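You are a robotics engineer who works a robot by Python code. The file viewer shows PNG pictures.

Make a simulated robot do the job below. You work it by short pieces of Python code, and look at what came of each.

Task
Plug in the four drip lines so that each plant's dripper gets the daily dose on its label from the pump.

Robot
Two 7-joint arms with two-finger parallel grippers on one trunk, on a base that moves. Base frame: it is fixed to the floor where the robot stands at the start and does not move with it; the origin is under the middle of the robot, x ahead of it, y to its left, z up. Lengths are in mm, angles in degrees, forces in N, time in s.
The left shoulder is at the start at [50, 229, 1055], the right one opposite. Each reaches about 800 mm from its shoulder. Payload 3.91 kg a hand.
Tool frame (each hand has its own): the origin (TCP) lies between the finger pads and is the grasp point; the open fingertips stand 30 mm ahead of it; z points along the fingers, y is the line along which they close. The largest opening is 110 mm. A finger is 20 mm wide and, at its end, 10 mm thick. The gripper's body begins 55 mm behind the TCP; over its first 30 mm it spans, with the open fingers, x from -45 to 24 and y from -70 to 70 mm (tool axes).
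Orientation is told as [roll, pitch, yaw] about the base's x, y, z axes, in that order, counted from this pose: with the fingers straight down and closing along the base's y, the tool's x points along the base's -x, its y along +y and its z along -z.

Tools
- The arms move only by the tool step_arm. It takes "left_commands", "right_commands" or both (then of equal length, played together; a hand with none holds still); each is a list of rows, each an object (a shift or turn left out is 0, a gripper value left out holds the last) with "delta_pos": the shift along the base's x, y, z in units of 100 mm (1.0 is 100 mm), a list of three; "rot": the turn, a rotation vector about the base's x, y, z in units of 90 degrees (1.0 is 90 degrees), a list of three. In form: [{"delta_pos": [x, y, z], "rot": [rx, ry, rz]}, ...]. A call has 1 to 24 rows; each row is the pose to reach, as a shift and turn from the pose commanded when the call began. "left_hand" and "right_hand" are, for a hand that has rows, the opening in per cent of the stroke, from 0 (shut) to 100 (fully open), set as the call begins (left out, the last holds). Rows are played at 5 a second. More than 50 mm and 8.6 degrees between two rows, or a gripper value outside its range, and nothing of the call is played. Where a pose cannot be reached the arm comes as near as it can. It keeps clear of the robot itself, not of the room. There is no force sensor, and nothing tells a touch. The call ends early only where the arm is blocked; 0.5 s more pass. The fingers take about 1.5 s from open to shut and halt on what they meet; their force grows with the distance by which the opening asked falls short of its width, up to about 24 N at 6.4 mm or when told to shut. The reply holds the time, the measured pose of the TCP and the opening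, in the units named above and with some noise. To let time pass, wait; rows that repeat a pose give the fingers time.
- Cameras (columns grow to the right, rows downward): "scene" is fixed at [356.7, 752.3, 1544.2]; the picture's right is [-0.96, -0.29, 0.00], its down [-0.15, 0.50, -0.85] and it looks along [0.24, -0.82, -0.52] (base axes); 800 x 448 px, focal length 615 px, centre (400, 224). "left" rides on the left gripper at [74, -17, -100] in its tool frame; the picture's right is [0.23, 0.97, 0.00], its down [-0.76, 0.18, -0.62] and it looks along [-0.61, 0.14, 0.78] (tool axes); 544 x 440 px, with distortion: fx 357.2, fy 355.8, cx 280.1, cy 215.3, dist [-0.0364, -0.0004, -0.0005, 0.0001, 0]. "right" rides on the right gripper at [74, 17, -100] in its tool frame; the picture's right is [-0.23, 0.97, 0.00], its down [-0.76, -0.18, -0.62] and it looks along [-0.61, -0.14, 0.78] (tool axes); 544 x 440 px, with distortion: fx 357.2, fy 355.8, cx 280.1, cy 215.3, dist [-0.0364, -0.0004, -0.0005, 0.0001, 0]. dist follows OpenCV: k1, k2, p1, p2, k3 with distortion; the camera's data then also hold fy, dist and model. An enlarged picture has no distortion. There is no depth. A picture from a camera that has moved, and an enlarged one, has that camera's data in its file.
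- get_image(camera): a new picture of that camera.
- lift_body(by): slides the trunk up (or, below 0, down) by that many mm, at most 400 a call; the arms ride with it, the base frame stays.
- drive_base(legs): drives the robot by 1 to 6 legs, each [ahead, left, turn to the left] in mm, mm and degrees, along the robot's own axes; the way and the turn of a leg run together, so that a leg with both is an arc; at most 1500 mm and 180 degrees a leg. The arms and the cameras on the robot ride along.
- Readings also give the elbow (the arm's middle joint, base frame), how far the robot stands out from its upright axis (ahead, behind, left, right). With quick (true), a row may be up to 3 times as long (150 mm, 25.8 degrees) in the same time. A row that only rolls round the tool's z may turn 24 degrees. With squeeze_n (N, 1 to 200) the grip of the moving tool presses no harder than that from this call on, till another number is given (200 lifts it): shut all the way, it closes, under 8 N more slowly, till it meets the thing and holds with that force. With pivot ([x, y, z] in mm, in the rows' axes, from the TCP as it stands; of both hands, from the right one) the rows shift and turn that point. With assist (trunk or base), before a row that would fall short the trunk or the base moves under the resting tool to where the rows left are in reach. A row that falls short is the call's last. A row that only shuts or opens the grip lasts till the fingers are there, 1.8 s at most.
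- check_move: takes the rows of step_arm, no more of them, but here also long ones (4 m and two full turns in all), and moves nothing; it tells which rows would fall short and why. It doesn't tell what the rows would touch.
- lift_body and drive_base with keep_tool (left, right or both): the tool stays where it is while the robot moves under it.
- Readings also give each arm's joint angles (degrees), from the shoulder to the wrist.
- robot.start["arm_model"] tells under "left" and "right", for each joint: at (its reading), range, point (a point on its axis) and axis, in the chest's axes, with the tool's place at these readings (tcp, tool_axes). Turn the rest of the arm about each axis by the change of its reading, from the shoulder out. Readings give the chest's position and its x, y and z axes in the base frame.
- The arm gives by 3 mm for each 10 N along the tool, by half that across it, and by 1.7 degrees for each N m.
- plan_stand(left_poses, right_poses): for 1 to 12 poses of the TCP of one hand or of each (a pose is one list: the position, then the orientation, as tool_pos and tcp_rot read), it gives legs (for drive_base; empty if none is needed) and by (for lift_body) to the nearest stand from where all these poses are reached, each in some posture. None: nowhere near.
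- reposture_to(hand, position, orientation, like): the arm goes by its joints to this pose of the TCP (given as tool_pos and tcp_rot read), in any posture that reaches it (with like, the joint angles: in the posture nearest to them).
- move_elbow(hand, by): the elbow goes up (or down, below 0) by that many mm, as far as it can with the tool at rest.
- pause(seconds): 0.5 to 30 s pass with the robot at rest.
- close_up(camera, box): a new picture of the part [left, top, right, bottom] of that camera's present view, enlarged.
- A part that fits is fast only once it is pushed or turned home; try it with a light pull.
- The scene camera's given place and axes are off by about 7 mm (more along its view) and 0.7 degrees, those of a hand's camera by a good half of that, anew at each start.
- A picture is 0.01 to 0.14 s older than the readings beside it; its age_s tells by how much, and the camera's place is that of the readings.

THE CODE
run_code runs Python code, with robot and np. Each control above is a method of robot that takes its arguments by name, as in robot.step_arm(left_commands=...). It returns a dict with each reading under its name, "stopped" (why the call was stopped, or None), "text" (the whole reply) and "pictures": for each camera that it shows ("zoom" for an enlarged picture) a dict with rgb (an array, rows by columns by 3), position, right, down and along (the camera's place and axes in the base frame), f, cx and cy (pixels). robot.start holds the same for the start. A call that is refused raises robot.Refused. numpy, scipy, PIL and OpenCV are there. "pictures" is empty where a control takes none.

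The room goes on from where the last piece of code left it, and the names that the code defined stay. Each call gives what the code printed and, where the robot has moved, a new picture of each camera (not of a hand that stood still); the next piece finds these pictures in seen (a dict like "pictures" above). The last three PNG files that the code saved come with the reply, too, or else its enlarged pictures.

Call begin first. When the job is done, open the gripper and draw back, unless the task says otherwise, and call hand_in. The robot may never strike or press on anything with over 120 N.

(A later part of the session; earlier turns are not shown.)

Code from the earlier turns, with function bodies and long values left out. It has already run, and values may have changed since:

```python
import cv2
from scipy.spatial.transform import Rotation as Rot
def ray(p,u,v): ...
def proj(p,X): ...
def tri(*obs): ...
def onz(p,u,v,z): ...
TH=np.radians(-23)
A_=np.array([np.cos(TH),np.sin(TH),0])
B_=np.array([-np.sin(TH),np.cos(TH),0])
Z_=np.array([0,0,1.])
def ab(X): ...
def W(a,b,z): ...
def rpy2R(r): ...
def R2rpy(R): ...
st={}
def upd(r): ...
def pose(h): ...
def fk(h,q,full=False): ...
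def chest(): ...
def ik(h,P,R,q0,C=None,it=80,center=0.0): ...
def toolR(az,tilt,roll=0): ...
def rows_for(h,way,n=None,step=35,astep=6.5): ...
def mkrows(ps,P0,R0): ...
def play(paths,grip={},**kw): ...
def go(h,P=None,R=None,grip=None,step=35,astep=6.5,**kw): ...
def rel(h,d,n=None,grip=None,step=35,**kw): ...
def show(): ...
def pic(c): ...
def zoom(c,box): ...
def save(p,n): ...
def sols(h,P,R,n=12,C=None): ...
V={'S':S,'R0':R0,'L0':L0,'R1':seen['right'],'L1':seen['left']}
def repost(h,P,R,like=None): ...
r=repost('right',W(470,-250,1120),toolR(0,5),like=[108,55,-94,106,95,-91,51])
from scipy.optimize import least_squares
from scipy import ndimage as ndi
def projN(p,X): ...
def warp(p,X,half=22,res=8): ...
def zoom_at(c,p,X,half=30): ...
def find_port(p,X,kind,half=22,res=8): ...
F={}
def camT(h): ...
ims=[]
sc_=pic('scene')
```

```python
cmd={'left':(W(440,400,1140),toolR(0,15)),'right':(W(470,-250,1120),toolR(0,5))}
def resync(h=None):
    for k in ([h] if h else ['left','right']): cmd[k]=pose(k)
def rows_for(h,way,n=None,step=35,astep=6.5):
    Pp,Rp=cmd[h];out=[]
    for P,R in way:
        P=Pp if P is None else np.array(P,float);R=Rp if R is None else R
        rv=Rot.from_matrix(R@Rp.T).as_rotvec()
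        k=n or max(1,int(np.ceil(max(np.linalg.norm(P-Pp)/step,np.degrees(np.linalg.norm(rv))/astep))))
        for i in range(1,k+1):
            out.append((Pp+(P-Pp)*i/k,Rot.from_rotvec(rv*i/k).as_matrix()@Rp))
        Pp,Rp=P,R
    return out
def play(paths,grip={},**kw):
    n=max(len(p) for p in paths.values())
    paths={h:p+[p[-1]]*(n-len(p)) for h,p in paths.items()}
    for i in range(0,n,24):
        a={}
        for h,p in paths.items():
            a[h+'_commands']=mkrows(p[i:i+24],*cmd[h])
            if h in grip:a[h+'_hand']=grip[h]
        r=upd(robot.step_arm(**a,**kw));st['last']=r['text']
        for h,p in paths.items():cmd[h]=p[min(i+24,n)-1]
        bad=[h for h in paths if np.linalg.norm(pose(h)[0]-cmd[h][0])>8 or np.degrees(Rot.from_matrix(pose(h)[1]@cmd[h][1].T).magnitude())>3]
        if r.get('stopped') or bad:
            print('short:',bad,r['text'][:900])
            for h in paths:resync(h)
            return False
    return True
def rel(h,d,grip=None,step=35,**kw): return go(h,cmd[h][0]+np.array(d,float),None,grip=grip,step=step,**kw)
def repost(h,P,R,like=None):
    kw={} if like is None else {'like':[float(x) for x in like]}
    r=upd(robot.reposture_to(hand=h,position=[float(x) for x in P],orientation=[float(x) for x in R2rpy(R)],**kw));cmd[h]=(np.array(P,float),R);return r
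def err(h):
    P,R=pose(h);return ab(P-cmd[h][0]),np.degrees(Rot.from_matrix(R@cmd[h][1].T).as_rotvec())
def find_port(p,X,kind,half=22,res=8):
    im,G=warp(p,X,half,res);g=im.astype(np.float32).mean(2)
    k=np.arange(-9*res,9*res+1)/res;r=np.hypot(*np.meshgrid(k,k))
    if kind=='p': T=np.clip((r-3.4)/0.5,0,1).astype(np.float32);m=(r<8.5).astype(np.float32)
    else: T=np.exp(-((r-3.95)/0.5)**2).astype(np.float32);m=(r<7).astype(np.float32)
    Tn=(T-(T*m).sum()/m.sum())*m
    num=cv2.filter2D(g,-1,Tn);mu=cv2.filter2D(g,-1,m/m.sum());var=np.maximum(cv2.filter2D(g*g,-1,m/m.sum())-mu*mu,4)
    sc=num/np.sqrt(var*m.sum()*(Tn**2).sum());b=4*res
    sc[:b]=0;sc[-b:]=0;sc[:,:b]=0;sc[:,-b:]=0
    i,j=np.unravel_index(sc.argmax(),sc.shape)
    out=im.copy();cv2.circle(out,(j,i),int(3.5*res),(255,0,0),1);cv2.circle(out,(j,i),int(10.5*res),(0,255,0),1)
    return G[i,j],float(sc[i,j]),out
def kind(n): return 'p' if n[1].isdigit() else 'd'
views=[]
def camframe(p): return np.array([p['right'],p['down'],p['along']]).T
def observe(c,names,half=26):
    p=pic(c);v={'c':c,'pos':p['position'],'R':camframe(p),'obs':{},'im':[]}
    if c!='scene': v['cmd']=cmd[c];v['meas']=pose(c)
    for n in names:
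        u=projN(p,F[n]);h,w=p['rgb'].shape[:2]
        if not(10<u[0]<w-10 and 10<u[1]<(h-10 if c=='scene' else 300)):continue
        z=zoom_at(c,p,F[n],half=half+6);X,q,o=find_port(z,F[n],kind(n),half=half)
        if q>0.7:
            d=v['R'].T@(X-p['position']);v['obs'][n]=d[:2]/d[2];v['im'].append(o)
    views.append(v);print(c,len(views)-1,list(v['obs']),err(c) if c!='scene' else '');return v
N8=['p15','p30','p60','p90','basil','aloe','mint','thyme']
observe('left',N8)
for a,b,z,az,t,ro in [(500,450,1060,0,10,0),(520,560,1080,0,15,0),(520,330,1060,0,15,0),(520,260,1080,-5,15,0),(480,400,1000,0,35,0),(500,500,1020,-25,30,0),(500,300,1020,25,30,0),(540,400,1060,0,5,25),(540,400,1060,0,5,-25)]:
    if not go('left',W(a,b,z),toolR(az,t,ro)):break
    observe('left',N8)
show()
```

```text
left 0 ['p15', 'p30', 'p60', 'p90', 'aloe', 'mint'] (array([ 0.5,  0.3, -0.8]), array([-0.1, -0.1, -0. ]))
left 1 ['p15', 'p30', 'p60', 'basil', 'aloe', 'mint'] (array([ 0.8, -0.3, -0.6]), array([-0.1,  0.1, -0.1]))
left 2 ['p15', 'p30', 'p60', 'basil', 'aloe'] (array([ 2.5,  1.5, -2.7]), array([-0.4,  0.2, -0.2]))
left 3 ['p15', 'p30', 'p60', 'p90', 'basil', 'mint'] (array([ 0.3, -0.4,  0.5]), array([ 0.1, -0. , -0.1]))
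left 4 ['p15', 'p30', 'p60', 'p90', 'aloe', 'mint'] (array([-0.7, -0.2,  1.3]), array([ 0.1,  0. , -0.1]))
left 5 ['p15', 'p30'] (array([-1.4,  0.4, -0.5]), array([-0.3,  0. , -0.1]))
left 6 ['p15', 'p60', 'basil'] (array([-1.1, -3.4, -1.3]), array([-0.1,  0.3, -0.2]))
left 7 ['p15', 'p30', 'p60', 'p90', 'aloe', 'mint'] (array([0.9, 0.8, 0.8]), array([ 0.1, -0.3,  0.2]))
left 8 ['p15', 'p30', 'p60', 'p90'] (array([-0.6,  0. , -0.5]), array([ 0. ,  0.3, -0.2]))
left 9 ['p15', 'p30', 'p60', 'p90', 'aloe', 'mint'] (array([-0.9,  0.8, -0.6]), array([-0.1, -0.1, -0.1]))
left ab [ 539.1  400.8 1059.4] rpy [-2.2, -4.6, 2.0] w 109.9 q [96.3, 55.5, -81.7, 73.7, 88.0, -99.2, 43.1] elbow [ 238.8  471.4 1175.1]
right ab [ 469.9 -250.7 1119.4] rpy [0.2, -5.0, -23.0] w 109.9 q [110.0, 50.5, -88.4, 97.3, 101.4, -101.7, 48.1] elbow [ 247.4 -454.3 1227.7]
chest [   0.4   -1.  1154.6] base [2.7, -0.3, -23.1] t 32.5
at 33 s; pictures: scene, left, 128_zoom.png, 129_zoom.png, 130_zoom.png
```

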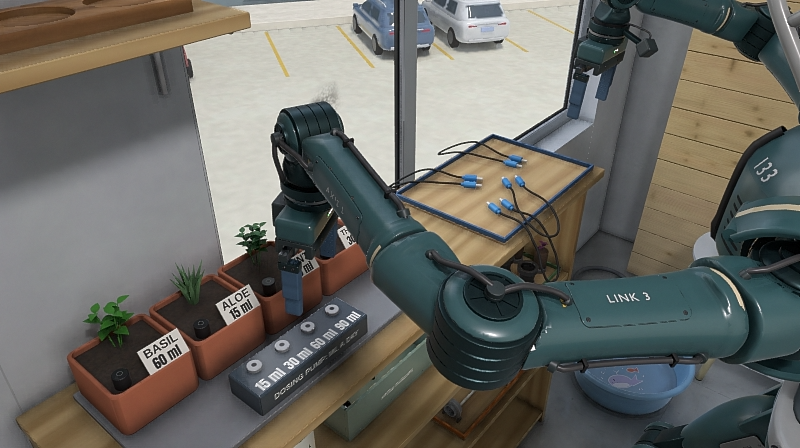

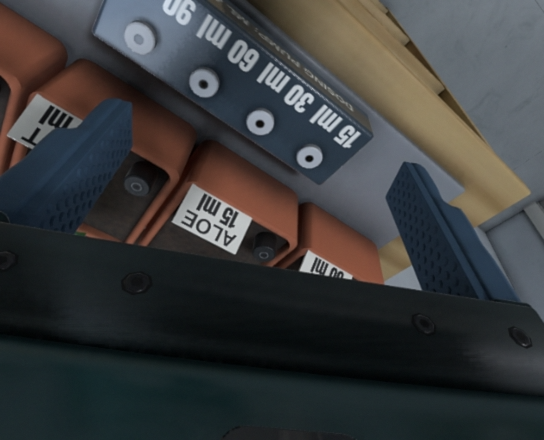

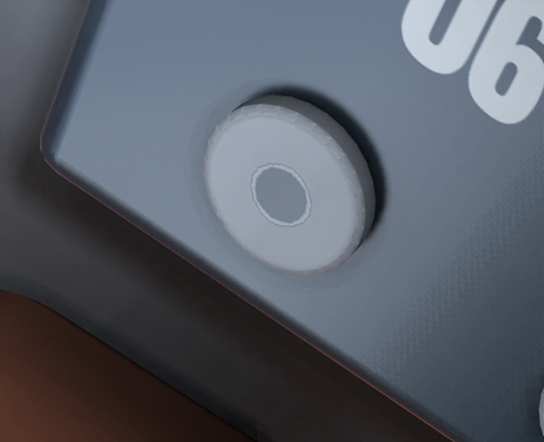

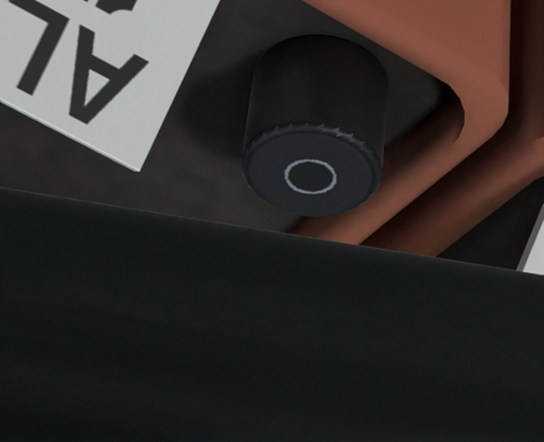

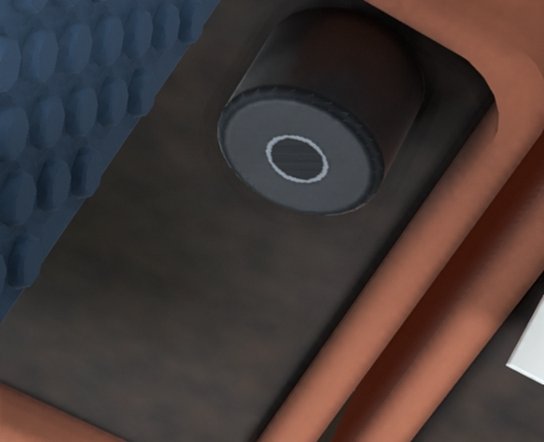

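```python
CP={'left':np.array([74,-17,-100.]),'right':np.array([74,17,-100.])}
def nomcam(h):
    sg=-1 if h=='left' else 1
    al=-CP[h]/np.linalg.norm(CP[h]);rt=np.array([-sg*17,74,0.]);rt/=np.linalg.norm(rt);dn=np.cross(al,rt)
    return np.array([rt,dn,al]).T
print(np.round(nomcam('left').T*100),np.round((views[0]['meas'][1].T@views[0]['R']).T*100,1))
for c in('left',):
    Rs=Rot.from_matrix([v['meas'][1].T@v['R'] for v in views if v['c']==c]);print(Rs.mean().as_matrix().T*100,np.degrees((Rs*Rs.mean().inv()).as_rotvec()).std(0)*10)
    d=np.array([v['meas'][1].T@(v['pos']-v['meas'][0]) for v in views if v['c']==c]);print(d.mean(0),d.std(0))
CR={'left':Rs.mean().as_matrix()}
m=np.diag([1,-1,1.]);CR['right']=m@CR['left']@np.diag([-1,1,1.])
print((pose('right')[1].T@camframe(pic('right'))).T*100,CR['right'].T*100)
mount={'left':np.zeros(6),'right':np.zeros(6),'scene':np.zeros(6)}
def BA(views,names,verbose=True):
    hv=[v for v in views if v['c']!='scene'];cams=['left','right','scene']
    x0=np.r_[np.concatenate([mount[c] for c in cams]),np.concatenate([F[n] for n in names]),np.zeros(6*len(hv))]
    def res(x,detail=False):
        M={c:x[6*i:6*i+6] for i,c in enumerate(cams)};X={n:x[18+3*i:21+3*i] for i,n in enumerate(names)};o=18+3*len(names);r=[];dt=[]
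        for c in cams: r+=[M[c][:3]/(4 if c!='scene' else 10),M[c][3:]/(0.4 if c!='scene' else 0.7)]
        for vi,v in enumerate(views):
            c=v['c'];dR=Rot.from_rotvec(np.radians(M[c][3:])).as_matrix()
            if c=='scene': pc=v['pos']+M[c][:3];Rc=v['R']@dR
            else:
                e=x[o:o+6];o+=6
                Rt0=Rot.from_matrix([v['meas'][1],v['R']@CR[c].T]).mean().as_matrix() if 'Rt0' not in v else v['Rt0'];v['Rt0']=Rt0
                Pt0=(v['meas'][0]+v['pos']-Rt0@CP[c])/2
                Rt=Rot.from_rotvec(np.radians(e[3:])).as_matrix()@Rt0;Pt=Pt0+e[:3]
                r+=[e[:3]/0.7,e[3:]/0.1];pc=Pt+Rt@(CP[c]+M[c][:3]);Rc=Rt@CR[c]@dR
                if detail:dt.append((vi,'pose',e[:3].round(1),(e[3:]*10).round(1),'vs cmd',(Pt-v['cmd'][0]).round(1)))
            for n,u in v['obs'].items():
                if n not in X:continue
                d=Rc.T@(X[n]-pc);e=(d[:2]/d[2]-u)*d[2];r.append(e/0.15)
                if detail and np.linalg.norm(e)>0.5:dt.append((vi,n,e))
        return dt if detail else np.concatenate(r)
    sol=least_squares(res,x0,loss='soft_l1',f_scale=2);x=sol.x
    sd=np.sqrt(np.diag(np.linalg.pinv(sol.jac.T@sol.jac)))
    for i,c in enumerate(cams):mount[c]=x[6*i:6*i+6];print(c,np.round(mount[c][:3],1),(mount[c][3:]*100).round(),'sd',sd[6*i:6*i+3],(sd[6*i+3:6*i+6]*100).round())
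    for i,n in enumerate(names):F[n]=x[18+3*i:21+3*i];print(n,ab(F[n]),sd[18+3*i:21+3*i])
    if verbose:
        for d in res(x,True):print(d)
BA(views,N8[:7])
```

```text
[[ 22.  97.   0.]
 [-78.  18. -60.]
 [-59.  14.  80.]] [[ 22.8  97.4   0. ]
 [-76.1  17.9 -62.3]
 [-60.7  14.2  78.2]]
[[ 22.7  97.4  -0. ]
 [-76.2  17.8 -62.3]
 [-60.7  14.2  78.2]] [1.1 1.  0.5]
[  75.   -18.1 -100.2] [0.6 1.  1.3]
[[-22.8  97.4   0.2]
 [-76.2 -17.7 -62.2]
 [-60.6 -14.3  78.3]] [[-22.7  97.4   0. ]
 [-76.2 -17.8 -62.3]
 [-60.7 -14.2  78.2]]
left [-2.1  4.  -2. ] [ 2. 28. -3.] sd [1.2 1.1 1.6] [16. 14. 15.]
right [0. 0. 0.] [0. 0. 0.] sd [4. 4. 4.] [40. 40. 40.]
scene [-0.  0.  0.] [-0. -0. -0.] sd [10. 10. 10.] [70. 70. 70.]
p15 [597.7 472.3 897.3] [0.9 0.9 1.4]
p30 [598.2 420.3 897.3] [0.8 0.9 1.4]
p60 [598.8 368.4 897.2] [0.9 0.9 1.4]
p90 [599.3 316.2 897.3] [0.9 0.9 1.4]
basil [682.4 616.7 939.3] [1.2 1.1 1.6]
aloe [683.6 491.6 939.3] [0.9 1.  1.5]
mint [684.9 366.6 939.3] [0.9 0.9 1.5]
(0, 'pose', array([ 0.1, -0.2, -0.1]), array([-0.3, -0.3,  0.1]), 'vs cmd', array([-0.4, -0.6, -0.5]))
(1, 'pose', array([-0.1,  0.3,  0.6]), array([-0.1, -0. ,  0. ]), 'vs cmd', array([ 0.5, -0.3, -0.9]))
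(2, 'pose', array([-0.4, -0.1, -1. ]), array([ 0.6,  0.1, -0. ]), 'vs cmd', array([ 1. , -0.2, -3.2]))
(3, 'pose', array([-0.6, -0.3, -0.4]), array([ 0.1,  0.3, -0.2]), 'vs cmd', array([-0.5, -0.5,  0.5]))
(4, 'pose', array([-0.2, -0. , -0.4]), array([-0.1,  0.3, -0.2]), 'vs cmd', array([-1.3, -0.6, -0.1]))
(5, 'pose', array([ 0.2,  0.5, -0. ]), array([ 0.2, -0.1,  0.1]), 'vs cmd', array([-2.1,  1. , -0.5]))
(6, 'pose', array([0.5, 0.3, 0.6]), array([-0.2, -0.2,  0.3]), 'vs cmd', array([-2.1, -1.7, -0.1]))
(7, 'pose', array([ 0.1,  0.3, -0.2]), array([-0.1,  0. ,  0.1]), 'vs cmd', array([ 0.4, -0.2,  0.2]))
(8, 'pose', array([ 0.1, -0.8,  0.4]), array([-0.4, -0.1,  0.2]), 'vs cmd', array([-1.2, -0.5, -0.6]))
(9, 'pose', array([ 0.4, -0. ,  0.4]), array([-0.2,  0.3, -0.2]), 'vs cmd', array([-0.5,  0.1, -0.1]))
at 33 s; pictures: none, as the robot has not moved
```

```python
F['thyme']=2*F['mint']-F['aloe']
go('left',W(330,420,1150),toolR(70,0));save(cv2.rotate(pic('left')['rgb'],cv2.ROTATE_180),'a.png')
go('left',W(250,520,1150),toolR(110,0));save(cv2.rotate(pic('left')['rgb'],cv2.ROTATE_180),'b.png');show()
```

```text
short: ['left'] clock: 35.4
left_tool_pos: [466.2, 267.4, 1149.3]
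left_tcp_rot: [0.2, 0.1, 51.2]
left_gripper_width: 109.9
left_joint angles: [166.5, 82.4, -136.1, 109.0, 108.5, -115.7, 101.2]
left_elbow: [280.6, 463.1, 1204.5]
left hand out of reach, approached as far as the arm can: row 1 (row 1: joint 1, 6 at its end (1 is at the shoulder); short by 6.0 mm and 1.0 degrees)
right_tool_pos: [334.8, -414.4, 1119.2]
right_tcp_rot: [0.2, -4.9, -23.0]
right_gripper_width: 109.9
right_joint angles: [110.0, 50.5, -88.5, 97.3, 101.3, -101.6, 48.1]
right_elbow: [52.3, -516.0, 1228.5]
left joints allow a turn about the tool's z of: [270.0, -70.0]
trunk travel left (down, up): [-373.0, 130.0]
robot x, y, heading: [2.7, -0.3, -23.1]
stands out: [510.0, 295.0, 597.0, 519.0]
chest position: [-0.0, -0.5, 1153.6]
chest axes: [[0.9204, -0.3909, -0.0002], [0.3909, 0.9204, 0.0], [0.0002, -0.0001, 1.0]]
left ab [ 324.7  428.3 1149.3] rpy [0.2, 0.1, 51.2] w 109.9 q [166.5, 82.4, -136.1, 109.0, 108.5, -115.7, 101.2] elbow [  77.3  535.9 1204.5]
right ab [ 470.1 -250.6 1119.2] rpy [0.2, -4.9, -23.0] w 109.9 q [110.0, 50.5, -88.5, 97.3, 101.3, -101.6, 48.1] elbow [ 249.8 -454.5 1228.5]
chest [   0.2   -0.5 1153.6] base [2.7, -0.3, -23.1] t 35.4
at 35 s; pictures: scene, left, a.png, b.png
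```

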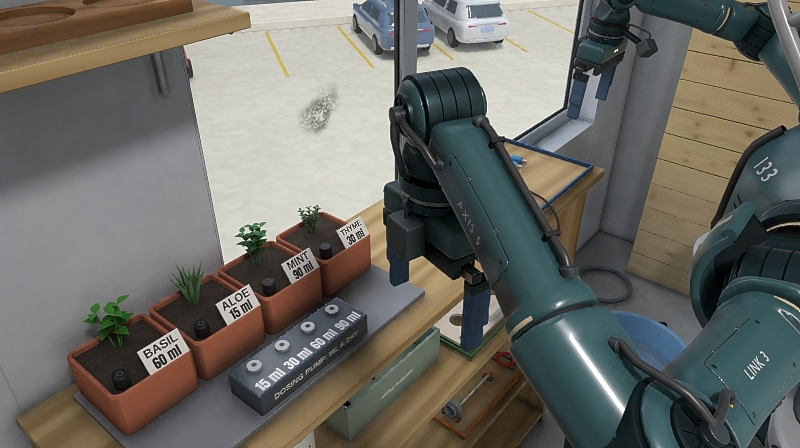

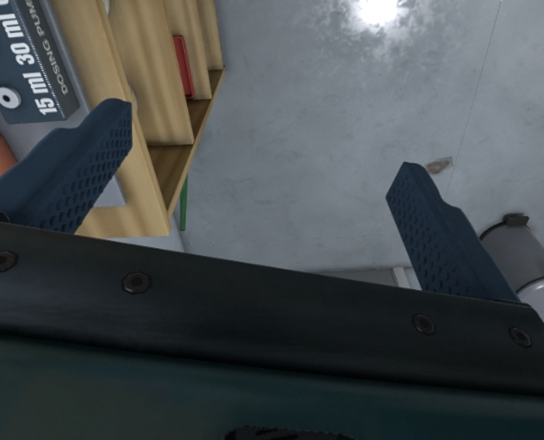

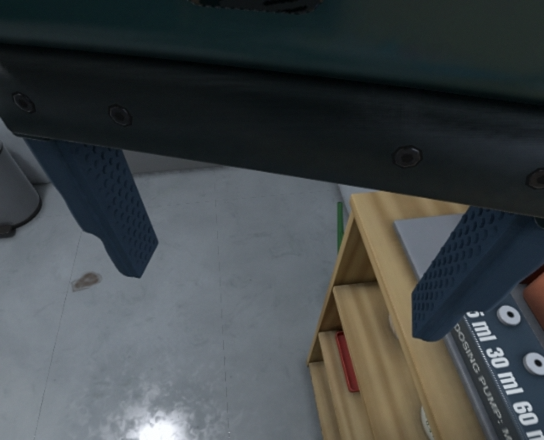

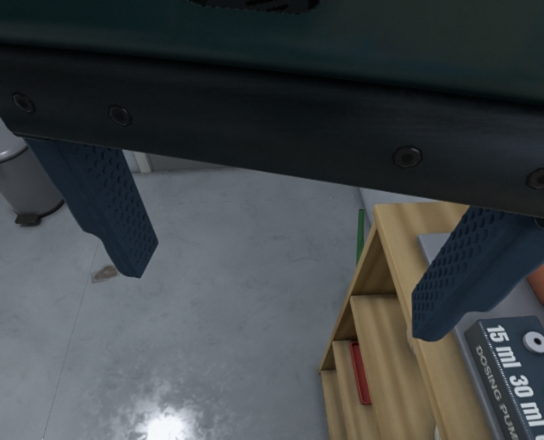

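```python
p=seen['left']
for n,u,v in [('pedal',515,220),('bin',482,240),('wall',350,270),('benchfoot',226,69),('green',183,230)]: print(n,ab(onz(p,u,v,0)))
go('left',W(440,330,1130),toolR(0,25))
o=sols('left',W(420,250,1080),toolR(0,45));o=sols('right',W(420,-200,1080),toolR(0,45))
show()
```

```text
pedal [-715.  1430.1    0. ]
bin [-597.5 1548.8    0. ]
wall [  24.3 1723.9    0. ]
benchfoot [516.2 703.8   0. ]
green [ 817.1 1411.8    0. ]
   [ 89.  72. -73. 140.  60. -83.  68.] margin 4 elbow [ 163.  518. 1157.]
   [  99.   73.  -84.  140. -119.   80. -111.] margin 4 elbow [ 159.  519. 1172.]
   [-23. 120.  31. 140.  65. -57.  82.] margin 4 elbow [ 129.  493. 1296.]
   [ 107.   61.  -92.  140. -120.   84.  -99.] margin 4 elbow [ 210. -491. 1201.]
   [102.  61. -87. 140.  60. -86.  80.] margin 4 elbow [ 214. -491. 1188.]
   [-33. 130.  44. 140.  65. -61.  93.] margin 4 elbow [ 176. -459. 1320.]
left ab [ 438.2  332.6 1129.8] rpy [-0.4, -25.1, -23.0] w 109.9 q [139.9, 71.8, -117.8, 115.9, 95.2, -82.8, 42.0] elbow [ 131.5  519.  1234.9]
right ab [ 470.  -250.7 1119.3] rpy [0.1, -5.0, -23.0] w 109.9 q [110.1, 50.4, -88.5, 97.2, 101.4, -101.7, 48.1] elbow [ 248.9 -454.6 1225.2]
chest [   0.    -0.1 1153. ] base [2.7, -0.3, -23.1] t 38.3
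at 38 s; pictures: scene, left
```

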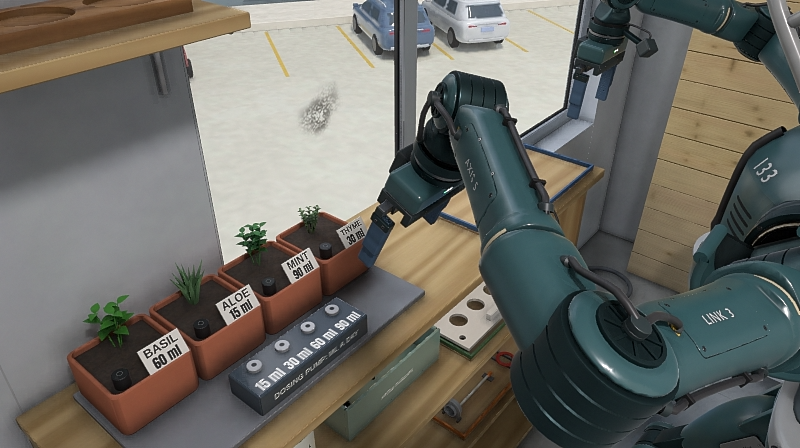

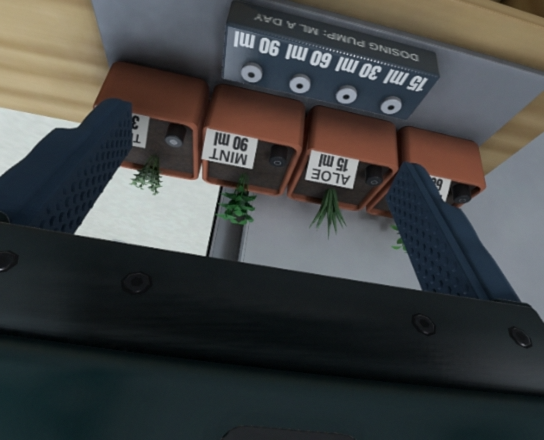

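```python
observe('left',N8,half=16);observe('scene',N8,half=30)
def drive(da,db):
    x,y,hd=st['robot x, y, heading'];d=W(da,db,0);c,s_=np.cos(np.radians(hd)),np.sin(np.radians(hd))
    r=upd(robot.drive_base(legs=[[float(d[0]*c+d[1]*s_),float(-d[0]*s_+d[1]*c),float(-23-hd) if abs(-23-hd)>0.7 else 0]]));upd(robot.pause(seconds=0.5));resync();return r
drive(0,420);show()
def settle(t=0.6): upd(robot.pause(seconds=t))
for a,b,z,az,t,ro in [(480,230,1100,0,15,0),(500,330,1060,0,15,0),(520,420,1060,0,15,0),(480,380,1010,0,35,0),(500,250,1020,25,30,0),(500,400,1030,-15,30,0),(540,350,1060,0,5,25),(540,350,1060,0,5,-25),(500,200,1060,0,25,0)]:
    if not go('right',W(a,b,z),toolR(az,t,ro)):break
    settle();observe('right',N8,half=16)
show()
```

```text
left 10 ['p15', 'p30', 'p60', 'p90', 'basil', 'aloe', 'mint'] (array([-1.8,  2.6, -0.2]), array([-0.4,  0. , -0.2]))
scene 11 ['p15', 'p30', 'p60', 'p90', 'basil', 'aloe'] 
left ab [ 438.4  752.9 1130.3] rpy [-0.4, -25.2, -22.7] w 109.9 q [140.0, 71.8, -117.8, 115.9, 95.3, -82.9, 42.1] elbow [ 127.2  939.4 1235. ]
right ab [ 469.4  171.5 1120. ] rpy [0.2, -5.0, -23.0] w 109.9 q [110.1, 50.4, -88.4, 97.2, 101.4, -101.8, 48.1] elbow [ 250.6  -35.4 1224.5]
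chest [  -0.  420. 1151.] base [161.4, 386.0, -22.9] t 42.9
right 12 ['p30', 'p60', 'p90'] (array([-1.6, -1.5,  1. ]), array([ 0.3, -0. , -0. ]))
right 13 ['p15', 'p30', 'p60', 'p90', 'mint'] (array([-1.2, -0.2,  0.4]), array([-0.2, -0.1, -0. ]))
right 14 ['p15', 'p30', 'p60', 'p90', 'aloe', 'mint'] (array([-0.7, -0.9,  0.5]), array([-0.3,  0. ,  0. ]))
right 15 ['p15', 'p30', 'p60', 'p90', 'thyme'] (array([ 0.4, -2.2,  1.4]), array([-0.2,  0.1, -0.3]))
right 16 ['p15', 'p60', 'p90'] (array([-1.1,  1.1,  0.3]), array([ 0.1, -0.1, -0.1]))
right 17 ['p15', 'p30', 'p60', 'p90', 'thyme'] (array([-1.9, -0.7,  0.6]), array([0. , 0.3, 0.2]))
right 18 ['p30', 'p60', 'p90', 'mint', 'thyme'] (array([ 0.8, -2.2,  0.1]), array([-0.1,  0.1,  0.1]))
right 19 ['p30', 'p60', 'p90', 'aloe', 'mint'] (array([-1. , -0.6,  0.9]), array([0.1, 0. , 0.2]))
right 20 ['p60', 'p90'] (array([ 1.7, -0.5,  0.7]), array([-0.3,  0.1,  0.2]))
left ab [ 438.4  753.  1130.4] rpy [-0.4, -25.2, -22.7] w 109.9 q [140.0, 71.8, -117.8, 115.9, 95.3, -82.9, 42.1] elbow [ 129.2  938.8 1232.9]
right ab [ 501.7  199.5 1060.7] rpy [-0.3, -25.0, -22.7] w 109.9 q [102.2, 52.8, -90.0, 110.5, 79.1, -83.3, 58.1] elbow [ 245.9  -41.1 1193. ]
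chest [  -0.   420.8 1152.3] base [161.4, 386.1, -22.9] t 60.3
at 60 s; pictures: scene, right, left, 241_zoom.png, 242_zoom.png, 243_zoom.png
```

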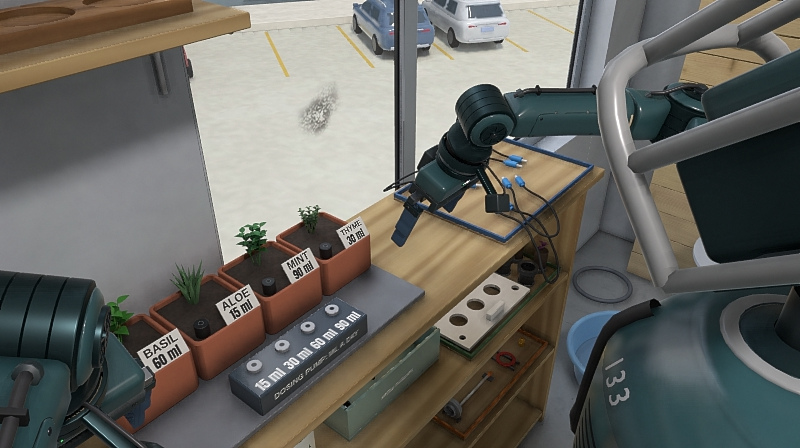

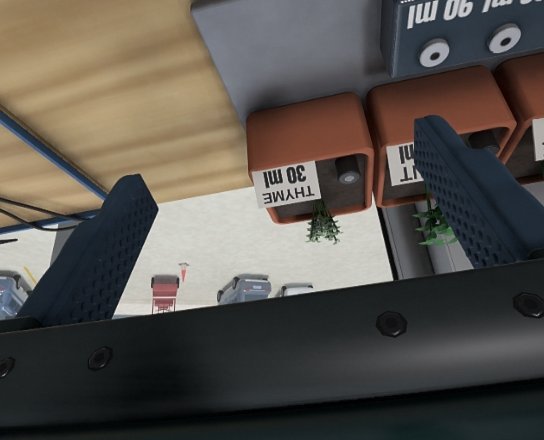

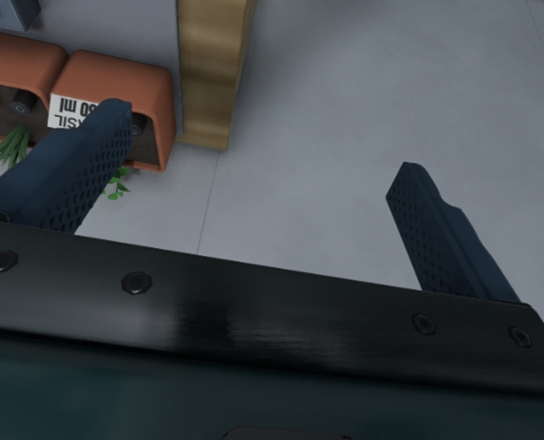

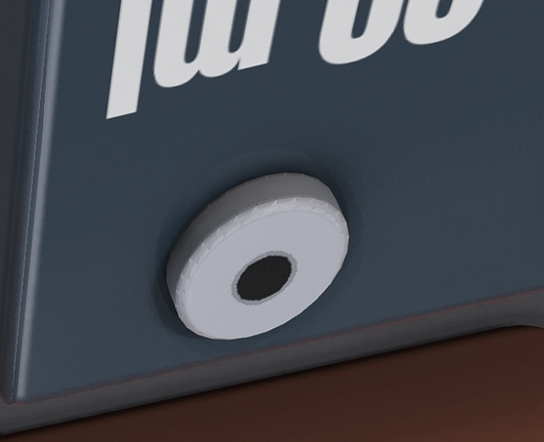

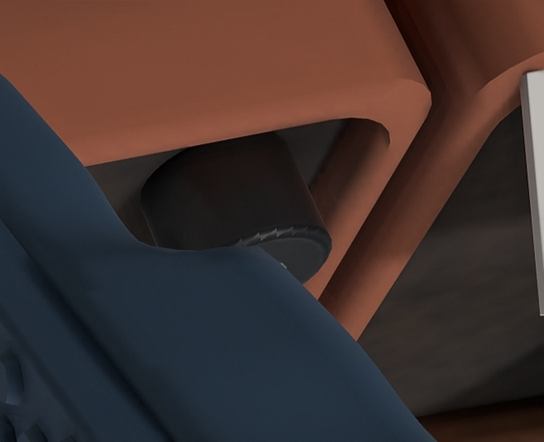

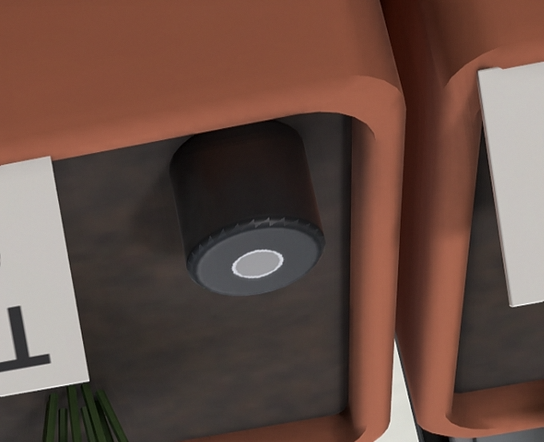

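```python
BA(views,N8)
```

```text
left [-2.3  3.7 -3. ] [-4. 27. -2.] sd [0.9 0.9 1.2] [13. 11. 12.]
right [1.3 1.4 3.4] [ -0.  28. -55.] sd [0.9 0.9 1.1] [15. 13. 12.]
scene [  1.4 -12.2 -11.3] [-95.  -5.   2.] sd [3.8 3.3 4.4] [27. 22. 19.]
p15 [598.  472.1 898.4] [0.6 0.7 1. ]
p30 [598.5 420.  898.4] [0.6 0.7 1. ]
p60 [599.1 368.  898.4] [0.6 0.7 1. ]
p90 [599.4 315.9 898.5] [0.6 0.7 1. ]
basil [682.7 616.5 940.5] [0.9 0.8 1.1]
aloe [683.9 491.4 940.5] [0.7 0.7 1. ]
mint [685.1 366.3 940.6] [0.7 0.7 1. ]
thyme [686.2 241.  940.7] [0.8 1.  1.1]
(0, 'pose', array([-0. , -0.2, -0.1]), array([-0.2, -0.2,  0.1]), 'vs cmd', array([-0.5, -0.6, -0.5]))
(1, 'pose', array([-0.2,  0.3,  0.7]), array([-0. ,  0.1, -0. ]), 'vs cmd', array([ 0.4, -0.2, -0.8]))
(2, 'pose', array([-0.3,  0. , -0.9]), array([ 0.5,  0.2, -0.2]), 'vs cmd', array([ 1. , -0.1, -3.1]))
(3, 'pose', array([-0.6, -0.3, -0.4]), array([ 0.2,  0.3, -0.2]), 'vs cmd', array([-0.5, -0.6,  0.4]))
(4, 'pose', array([-0.2, -0.1, -0.5]), array([-0. ,  0.2, -0.2]), 'vs cmd', array([-1.3, -0.7, -0.2]))
(5, 'pose', array([0.3, 0.3, 0.1]), array([ 0.1, -0.2,  0.1]), 'vs cmd', array([-2. ,  0.9, -0.4]))
(6, 'pose', array([0.8, 0.2, 0.6]), array([-0.2, -0.3,  0.1]), 'vs cmd', array([-1.8, -1.8, -0.1]))
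(7, 'pose', array([ 0.3,  0.3, -0.3]), array([-0.3,  0. ,  0.1]), 'vs cmd', array([ 0.7, -0.2,  0.1]))
(8, 'pose', array([ 0.1, -0.6,  0.5]), array([-0.2, -0.2,  0. ]), 'vs cmd', array([-1.2, -0.3, -0.5]))
(9, 'pose', array([ 0.1, -0.2,  0.5]), array([-0.2,  0.4, -0.2]), 'vs cmd', array([-0.8, -0. ,  0. ]))
(10, 'pose', array([-0. ,  0.1,  0.1]), array([-0.2, -0.2,  0.6]), 'vs cmd', array([-1. ,  2.4, -0.2]))
(12, 'pose', array([-0.2, -0.1,  0.1]), array([-0. ,  0.1,  0.2]), 'vs cmd', array([-1.5, -0.8,  1.5]))
(13, 'pose', array([ 0.5, -0.7,  0.4]), array([-0.5, -0.3, -0.1]), 'vs cmd', array([-0.6, -0.8,  1. ]))
(14, 'pose', array([-0.1,  0.2,  0.3]), array([-0.1, -0.2,  0.1]), 'vs cmd', array([-0.7, -0.8,  0.9]))
(15, 'pose', array([ 0.3,  0.6, -0.4]), array([ 0.7, -0. ,  0.2]), 'vs cmd', array([-0.3, -1. ,  1.2]))
(16, 'pose', array([-0.1,  0.1,  0.1]), array([ 0.2, -0.1, -0. ]), 'vs cmd', array([-0.8,  0.7,  1.7]))
(17, 'pose', array([ 0.1, -0. ,  0.2]), array([-0.6,  0. ,  0.2]), 'vs cmd', array([-1.3, -1.2,  1.4]))
(18, 'pose', array([-0.3, -0.1, -0. ]), array([-0.2,  0.2,  0.3]), 'vs cmd', array([-0.1, -2.8,  1. ]))
(19, 'pose', array([ 0.3,  0. , -0.6]), array([-0. ,  0.3, -0.6]), 'vs cmd', array([-0.4, -0.6,  1.3]))
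(20, 'pose', array([-0.5,  0.3, -0.4]), array([0.1, 0.4, 0.2]), 'vs cmd', array([ 1.2, -1.2,  1.9]))
at 60 s; pictures: none, as the robot has not moved
```

```python
def fix(p,c):
    p=dict(p)
    if p.get('fixed'):return p
    Rc=camframe(p);M=mount[c];dR=Rot.from_rotvec(np.radians(M[3:])).as_matrix()
    p['position']=p['position']+(M[:3] if c=='scene' else Rc@CR[c].T@M[:3])
    Rc=Rc@dR;p['right'],p['down'],p['along']=Rc.T;p['fixed']=True;return p
VF={k:fix(p,{'S':'scene','R':'right','L':'left'}[k[0]]) for k,p in V.items()}
def dens(pts,n=120):
    pts=np.array(pts,float);d=np.r_[0,np.cumsum(np.linalg.norm(np.diff(pts,axis=0),axis=1))];t=np.linspace(0,d[-1],n)
    return np.c_[np.interp(t,d,pts[:,0]),np.interp(t,d,pts[:,1])]
def curve(p1,c1,p2,c2):
    c1,c2=dens(c1),dens(c2);r1=np.array([ray(p1,*u)[1] for u in c1]);r2=np.array([ray(p2,*u)[1] for u in c2])
    n=np.cross(r1[:,None],r2[None]);n/=np.linalg.norm(n,axis=2,keepdims=True);D=np.abs(n@(p2['position']-p1['position']));N=len(c1)
    C=np.full((N+1,N+1),1e9);C[0,0]=0
    for i in range(N):
        for j in range(N):C[i+1,j+1]=D[i,j]+min(C[i,j],C[i,j+1]+2,C[i+1,j]+2)
    i=j=N;out=[]
    while i>0 and j>0:
        out.append(tri((p1,*c1[i-1]),(p2,*c2[j-1]))[0]);k=np.argmin([C[i-1,j-1],C[i-1,j]+2,C[i,j-1]+2]);i-=k!=2;j-=k!=1
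    X=ndi.gaussian_filter1d(np.array(out[::-1]),2,axis=0,mode='nearest');return X,C[N,N]/len(out)
cs={'A':([(468,238),(490,248),(515,260),(535,278),(550,305),(562,340),(572,375),(583,405),(595,424),(608,427),(622,418),(628,395),(620,360),(605,320),(590,285),(570,260),(545,244),(520,234),(504,228)],'L2z',[(300,219),(312,192),(325,160),(340,125),(358,90),(370,58),(373,35),(362,20),(343,14),(326,18),(312,38),(300,65),(288,100),(279,140),(275,175),(268,198)]),
'B':([(497,170),(505,190),(513,215),(528,245),(548,272),(575,293),(600,302),(620,295),(627,275),(620,245),(603,218),(578,198),(552,181),(533,167)],'R2z',[(259,272),(280,250),(310,228),(345,203),(372,170),(384,135),(380,108),(362,96),(335,98),(308,115),(288,145),(270,185),(255,225),(235,260)]),
'C':([(362,160),(320,158),(270,154),(225,155),(185,165),(155,179),(160,168),(190,148),(225,130),(260,121),(295,123),(330,134),(364,144)],'R3z',[(370,266),(400,289),(440,315),(480,337),(510,351),(490,358),(440,368),(400,374),(378,367),(362,335),(348,307),(331,291)]),
'D':([(477,100),(440,89),(400,78),(360,72),(325,75),(302,79),(310,68),(345,55),(385,46),(415,48),(450,65),(490,85)],'R3z',[(130,291),(160,328),(195,365),(225,393),(237,404),(222,413),(180,420),(140,416),(120,400),(110,360),(100,325),(88,303)])}
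for k,(a,v,b) in cs.items():
    X,e=curve(VF['Sz2'],a,VF[v],b);print(k,'len',np.linalg.norm(np.diff(X,axis=0),axis=1).sum().round(),'err',round(e,1));print(np.array([ab(x) for x in X[::12]]).round().T)
for n,a,b in [('c1',(480,313),(403,173)),('c2',(184,190),(361,412))]:print(n,[ab(x) if i==0 else x for i,x in enumerate(tri((VF['Sz2'],*a),(VF['L2z'],*b)))])
for n,a,b in [('A1',(434,211),(410,137)),('A2',(469,202),(353,128)),('B1',(476,142),(219,223)),('B2',(511,138),(170,206)),('C1',(418,165),(325,226)),('C2',(419,148),(286,253)),('D1',(527,113),(96,241)),('D2',(541,99),(52,254))]:
    X,e=tri((VF['Sz2'],*a),(VF['R3z'],*b));print(n,'tip',ab(X),e)
```

```text
A len 403.0 err 0.9
[[ 581.  541.  507.  483.  463.  439.  439.  461.  485.  514.  552.]
 [-165. -153. -144. -136. -131. -138. -169. -180. -184. -186. -190.]
 [ 854.  859.  850.  822.  789.  759.  775.  805.  837.  856.  858.]]
B len 417.0 err 1.0
[[ 623.  594.  566.  538.  508.  482.  466.  476.  501.  532.  568.]
 [-272. -238. -203. -174. -157. -156. -183. -219. -242. -260. -276.]
 [ 854.  856.  862.  863.  856.  849.  840.  844.  854.  859.  858.]]
C len 391.0 err 1.4
[[ 722.  747.  769.  794.  822.  863.  866.  848.  824.  785.  751.]
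 [-214. -196. -176. -153. -130. -124. -155. -187. -215. -226. -235.]
 [ 855.  854.  858.  859.  854.  828.  832.  846.  855.  859.  856.]]
D len 409.0 err 0.9
[[ 707.  735.  762.  796.  833.  880.  874.  849.  809.  765.  728.]
 [-373. -365. -354. -342. -335. -353. -385. -409. -414. -406. -402.]
 [ 854.  857.  862.  862.  854.  830.  836.  847.  859.  862.  859.]]
c1 [array([523.8, -84.8, 851.3]), array([0.4, 0.4])]
c2 [array([802.4, -81.8, 853.7]), array([0.2, 0.2])]
A1 tip [ 627.8 -183.1  854. ] [0.5 0.5]
A2 tip [ 614.5 -213.8  853.7] [0.9 0.9]
B1 tip [ 661.8 -301.6  855.5] [0.4 0.4]
B2 tip [ 642.6 -327.2  855.3] [0.4 0.4]
C1 tip [ 679.6 -238.7  854.2] [0.9 0.9]
C2 tip [ 696.6 -266.1  853.1] [1. 1.]
D1 tip [ 658.2 -380.1  853.9] [1.2 1.2]
D2 tip [ 661.6 -410.5  854.7] [1.1 1.1]
at 60 s; pictures: none, as the robot has not moved
```

```python
for n,a,b in [('lab bl',(268,135),(185,135)),('lab tl',(205,25),(195,67)),('pump bl',(274,397),(78,237))]:
    X,e=tri((VF['Sz3'],*a),(VF['L3z'],543-b[0],441-b[1]));print(n,ab(X),e)
for n,b,z in [('lab tr',(313,86),962),('rim',(150,128),928),('pump fl',(28,345),892)]:print(n,ab(onz(VF['L3z'],543-b[0],441-b[1],z)))
cR=Rot.from_euler('z',TH).as_matrix()
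for base in [(0,-200,1155),(60,-200,1155),(60,-200,1080)]:
    C=(W(*base),cR);print('BASE',base)
    for h,p,R in [('right',(605,-312,877),toolR(-38,45,180)),('left',(625,-280,877),toolR(-37,45,180)),('right',(600,-480,950),toolR(-10,45,180)),('left',(600,-150,1050),toolR(0,45,90))]:
        q0=[90,50,-80,100,70,-70,-120];q,e,ea,m=ik(h,W(*p),R,q0,C=C,center=0.3);print(h,p,q.round(),round(e),round(m),ab(cR@fk(h,q,True)[2][3]+C[0]).round())
```

```text
lab bl [666.1 461.3 924.8] [0.1 0.1]
lab tl [685.6 462.2 954.3] [0.1 0.1]
pump bl [617.5 502.4 888.1] [0.5 0.5]
lab tr [677.8 401.1 962. ]
rim [662.4 478.9 928. ]
pump fl [549.8 500.  892. ]
BASE (0, -200, 1155)
right (605, -312, 877) [ 75.  13. -94.  74.  34. -89. -75.] 0 26 [ 345. -480. 1073.]
left (625, -280, 877) [  80.    5. -103.   63.   58.  -34. -139.] 0 28 [ 355.   38. 1099.]
right (600, -480, 950) [  76.   52.  -85.  100.   40.  -64. -112.] 0 44 [ 250. -662. 1109.]
left (600, -150, 1050) [ 92.  22. -88.  92.  49. -78. -17.] 0 37 [ 345.  125. 1167.]
BASE (60, -200, 1155)
right (605, -312, 877) [  80.   17. -104.   90.   40.  -94.  -62.] 0 21 [ 407. -502. 1099.]
left (625, -280, 877) [  78.   11. -101.   81.   43.  -43. -125.] 0 34 [ 411.   71. 1089.]
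right (600, -480, 950) [  73.   60.  -83.  114.   36.  -69. -107.] 0 30 [ 276. -687. 1106.]
left (600, -150, 1050) [ 98.  25. -94. 106.  52. -82.  -5.] 0 33 [ 397.  143. 1193.]
BASE (60, -200, 1080)
right (605, -312, 877) [  95.   17. -109.   95.   53.  -94.  -61.] 0 21 [ 411. -503. 1100.]
left (625, -280, 877) [  87.   13.  -99.   86.   53.  -48. -127.] 0 36 [ 416.   79. 1061.]
right (600, -480, 950) [  87.   61.  -85.  116.   48.  -74. -110.] 0 28 [ 278. -690. 1072.]
left (600, -150, 1050) [109.  25. -93. 103.  64. -82.  -9.] 0 33 [ 385.  139. 1174.]
at 60 s; pictures: none, as the robot has not moved
```

```python
drive(0,-620)
go('left',W(470,80,1080),toolR(0,30))
go('right',W(560,-270,980),toolR(-10,15));settle();show()
def zat(c,X,half=40):
    p=fix(pic(c),c);z=fix(zoom_at(c,p,X,half),c)
    if c!='scene':
        P,R=pose(c);Rt=camframe(z)@Rot.from_rotvec(-np.radians(mount[c][3:])).as_matrix()@CR[c].T
        Rt=Rot.from_matrix([Rt,R]).mean().as_matrix()
        Pt=(P+z['position']-Rt@(CP[c]+mount[c][:3]))/2
        z['position']=Pt+Rt@(CP[c]+mount[c][:3]);z['right'],z['down'],z['along']=(Rt@CR[c]@Rot.from_rotvec(np.radians(mount[c][3:])).as_matrix()).T
        z['Pt']=Pt;z['Rt']=Rt
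    z['c']=c;return z
zB=[zat('right',W(635,-300,854),45)];save(zB[0],'a.png')
zS=zat('scene',W(635,-300,854),40);save(zS,'b.png')
```

```text
left ab [ 468.7   79.5 1078.8] rpy [-0.1, -29.9, -23.4] w 109.9 q [130.8, 65.6, -119.8, 119.2, 84.1, -70.3, 53.0] elbow [ 163.6  293.3 1239.1]
right ab [ 559.3 -269.5  982.9] rpy [0.0, -15.3, -32.9] w 109.9 q [92.9, 18.1, -92.3, 79.6, 78.6, -84.4, 72.4] elbow [ 351. -518. 1169.]
chest [  -1.  -211.2 1155.1] base [-80.7, -193.5, -23.0] t 69.9
at 70 s; pictures: scene, right, left, a.png, b.png
```

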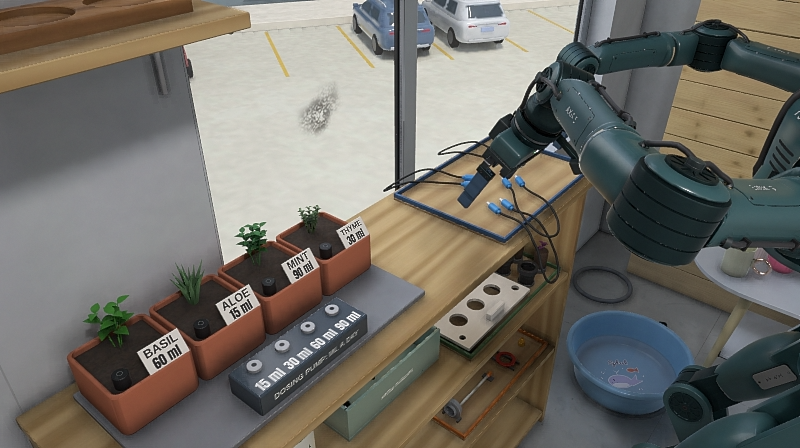

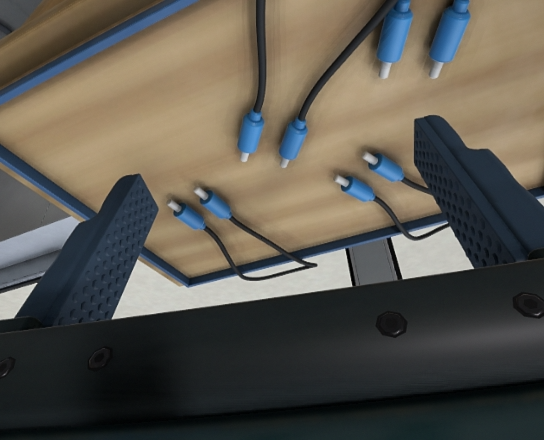

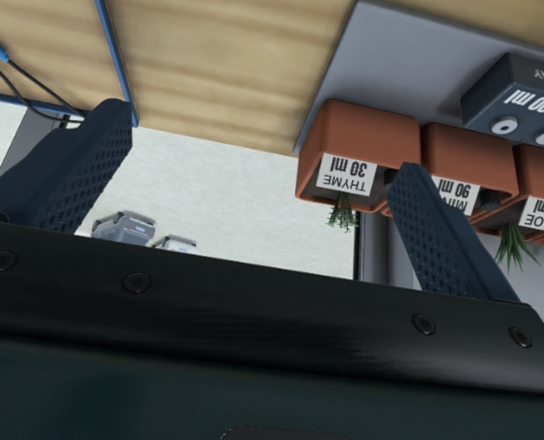

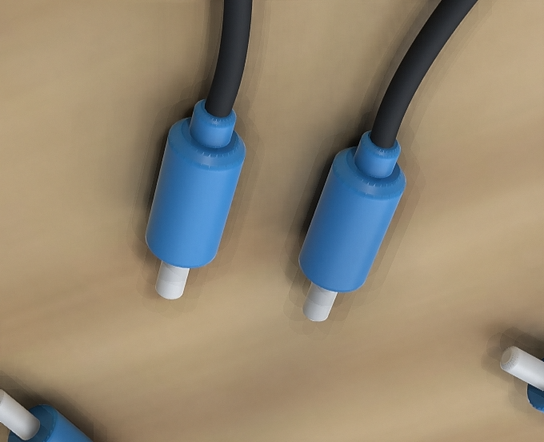

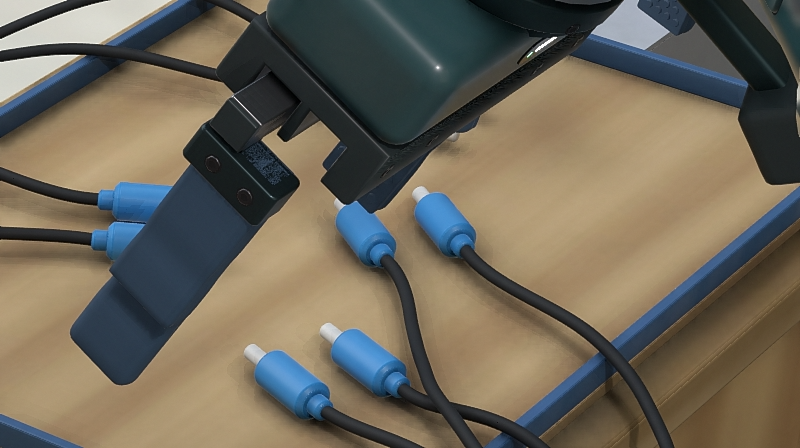

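```python
PD=dict(r1=3.0,L1=12.,r2=8.,L2=28.,r3=4.8,L3=6.)
def sdf_cyl(s_,r,a,b,R,rd):
    dx=r-(R-rd);dy=np.abs(s_-(a+b)/2)-((b-a)/2-rd)
    return np.minimum(np.maximum(dx,dy),0)+np.hypot(np.maximum(dx,0),np.maximum(dy,0))-rd
def raysN(p,uv):
    d=p['along']+((uv[:,0]-p['cx'])/p['f'])[:,None]*p['right']+((uv[:,1]-p['cy'])/p['f'])[:,None]*p['down']
    return d/np.linalg.norm(d,axis=1,keepdims=True)
def raysdf(p,D,T,n,pd=None,nozzle=False):
    pd=pd or PD;c=T-n*(pd['L1']+pd['L2']/2);t0=D@(c-p['position'])
    t=t0[:,None]+np.arange(-26,26.1,0.4);X=p['position']+t[...,None]*D[:,None]-T
    s_=-X@n;r=np.sqrt(np.maximum((X**2).sum(-1)-s_**2,1e-9));a=pd['L1'];b=a+pd['L2']
    d=np.minimum(sdf_cyl(s_,r,a,b,pd['r2'],1.5),sdf_cyl(s_,r,b-3,b+pd['L3'],pd['r3'],0.8))
    if nozzle:d=np.minimum(d,sdf_cyl(s_,r,0,a+3,pd['r1'],0.6))
    return d.min(1)
def bluemask(p,bmin=70):
    im=cv2.GaussianBlur(p['rgb'],(0,0),0.8).astype(np.float32);R,G,B=im[...,0],im[...,1],im[...,2]
    return ((B-R)>bmin*0.65)&(B>bmin)
def contour(p,T,n,bmin=70,gate=6):
    m=bluemask(p,bmin);m=ndi.binary_fill_holes(ndi.binary_opening(m,iterations=1))
    cs,_=cv2.findContours(m.astype(np.uint8),cv2.RETR_EXTERNAL,cv2.CHAIN_APPROX_NONE)
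    uv=np.vstack([c[:,0] for c in cs]).astype(float);h,w=m.shape
    g=cv2.GaussianBlur(m.astype(np.float32),(0,0),2);gy,gx=np.gradient(g);ii=uv.astype(int);nn=-np.c_[gx[ii[:,1],ii[:,0]],gy[ii[:,1],ii[:,0]]];nn/=np.linalg.norm(nn,axis=1,keepdims=True)+1e-9
    k=(uv[:,0]>2)&(uv[:,0]<w-3)&(uv[:,1]>2)&(uv[:,1]<h-3);uv=(uv+0.5*nn)[k]
    uv=uv[::max(1,len(uv)//900)]
    d=raysdf(p,raysN(p,uv),T,n);uv=uv[np.abs(d)<gate]
    return uv[::max(1,len(uv)//160)]
def perp(n):
    u=np.cross(n,Z_ if abs(n[2])<0.9 else A_);u/=np.linalg.norm(u);return u,np.cross(n,u)
def fitplug(ps,T,n,dims=False,bmin=70,gates=(7,4,2),shift=False):
    T=np.array(T,float);n=np.array(n,float);n/=np.linalg.norm(n);pd=dict(PD)
    for gate in gates:
        U=[raysN(p,contour(p,T,n,bmin,gate)) for p in ps];u,v=perp(n);c0=T-n*26
        def un(x):
            m=n+x[3]/30*u+x[4]/30*v;m/=np.linalg.norm(m);q=dict(PD)
            if dims:
                for i,k in enumerate(['r2','L2','r3','L3']):q[k]=PD[k]+x[5+i]
            return c0+x[:3]+m*26,m,q
        nx=9 if dims else 5
        def res(x):
            t,m,q=un(x);r=[x[:5]*0.01]
            for i,(p,D) in enumerate(zip(ps,U)):
                if shift:
                    e=x[nx+3*i:nx+3*i+3];r.append(e*1.0);r.append(raysdf(p,D,t+e,m,q))
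                else:r.append(raysdf(p,D,t,m,q))
            return np.concatenate(r)
        so=least_squares(res,np.zeros(nx+(3*len(ps) if shift else 0)),loss='cauchy',f_scale=gate/8,diff_step=None,x_scale=1,max_nfev=25)
        T,n,pd=un(so.x)
    return T,n,float(np.median(np.abs(so.fun))),pd
def overlay(p,T,n,im=None,col=(255,0,0)):
    im=p['rgb'].copy() if im is None else im;u,v=perp(n);th=np.linspace(0,2*np.pi,48)[:,None];pd=PD
    for a,b,r in [(0,pd['L1'],pd['r1']),(pd['L1'],pd['L1']+pd['L2'],pd['r2']),(pd['L1']+pd['L2'],pd['L1']+pd['L2']+pd['L3'],pd['r3'])]:
        X=np.vstack([T-n*s_+r*(np.cos(th)*u+np.sin(th)*v) for s_ in(a,b)])
        cv2.polylines(im,[cv2.convexHull((projN(p,X)*16).astype(np.int32))],True,col,1,cv2.LINE_AA,4)
    return im
def dirv(az,el=0): return W(np.cos(np.radians(az))*np.cos(np.radians(el)),np.sin(np.radians(az))*np.cos(np.radians(el)),np.sin(np.radians(el)))
def azel(n): m=ab(n);return round(float(np.degrees(np.arctan2(m[1],m[0]))),1),round(float(np.degrees(np.arcsin(m[2]))),1)
for a,b,z,az,t in [(620,-380,950,30,10),(650,-300,930,-10,0)]:
    go('right',W(a,b,z),toolR(az,t));settle();zB.append(zat('right',W(635,-300,854),45))
PL={}
for k,t,az in [('B1',(661.8,-301.6,855),-37),('B2',(642.6,-327.2,855),-38)]:
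    T,n,e,pd=fitplug(zB+[zS],W(*t),dirv(az),dims=True,shift=True);PL[k]=(T,n);print(k,ab(T),azel(n),round(e,2),{a:round(b,2) for a,b in pd.items()})
save(np.hstack([overlay(p,*PL['B2'],overlay(p,*PL['B1'])) for p in zB]),'a.png')
```

```text
B1 [ 661.6 -300.2  854.7] (-37.5, 0.2) 0.07 {'r1': 3.0, 'L1': 12.0, 'r2': np.float64(7.13), 'L2': np.float64(27.3), 'r3': np.float64(3.83), 'L3': np.float64(5.85)}
B2 [ 642.2 -325.9  854.6] (-37.3, -0.3) 0.1 {'r1': 3.0, 'L1': 12.0, 'r2': np.float64(7.07), 'L2': np.float64(27.67), 'r3': np.float64(3.67), 'L3': np.float64(6.19)}
at 75 s; pictures: scene, right, a.png
```

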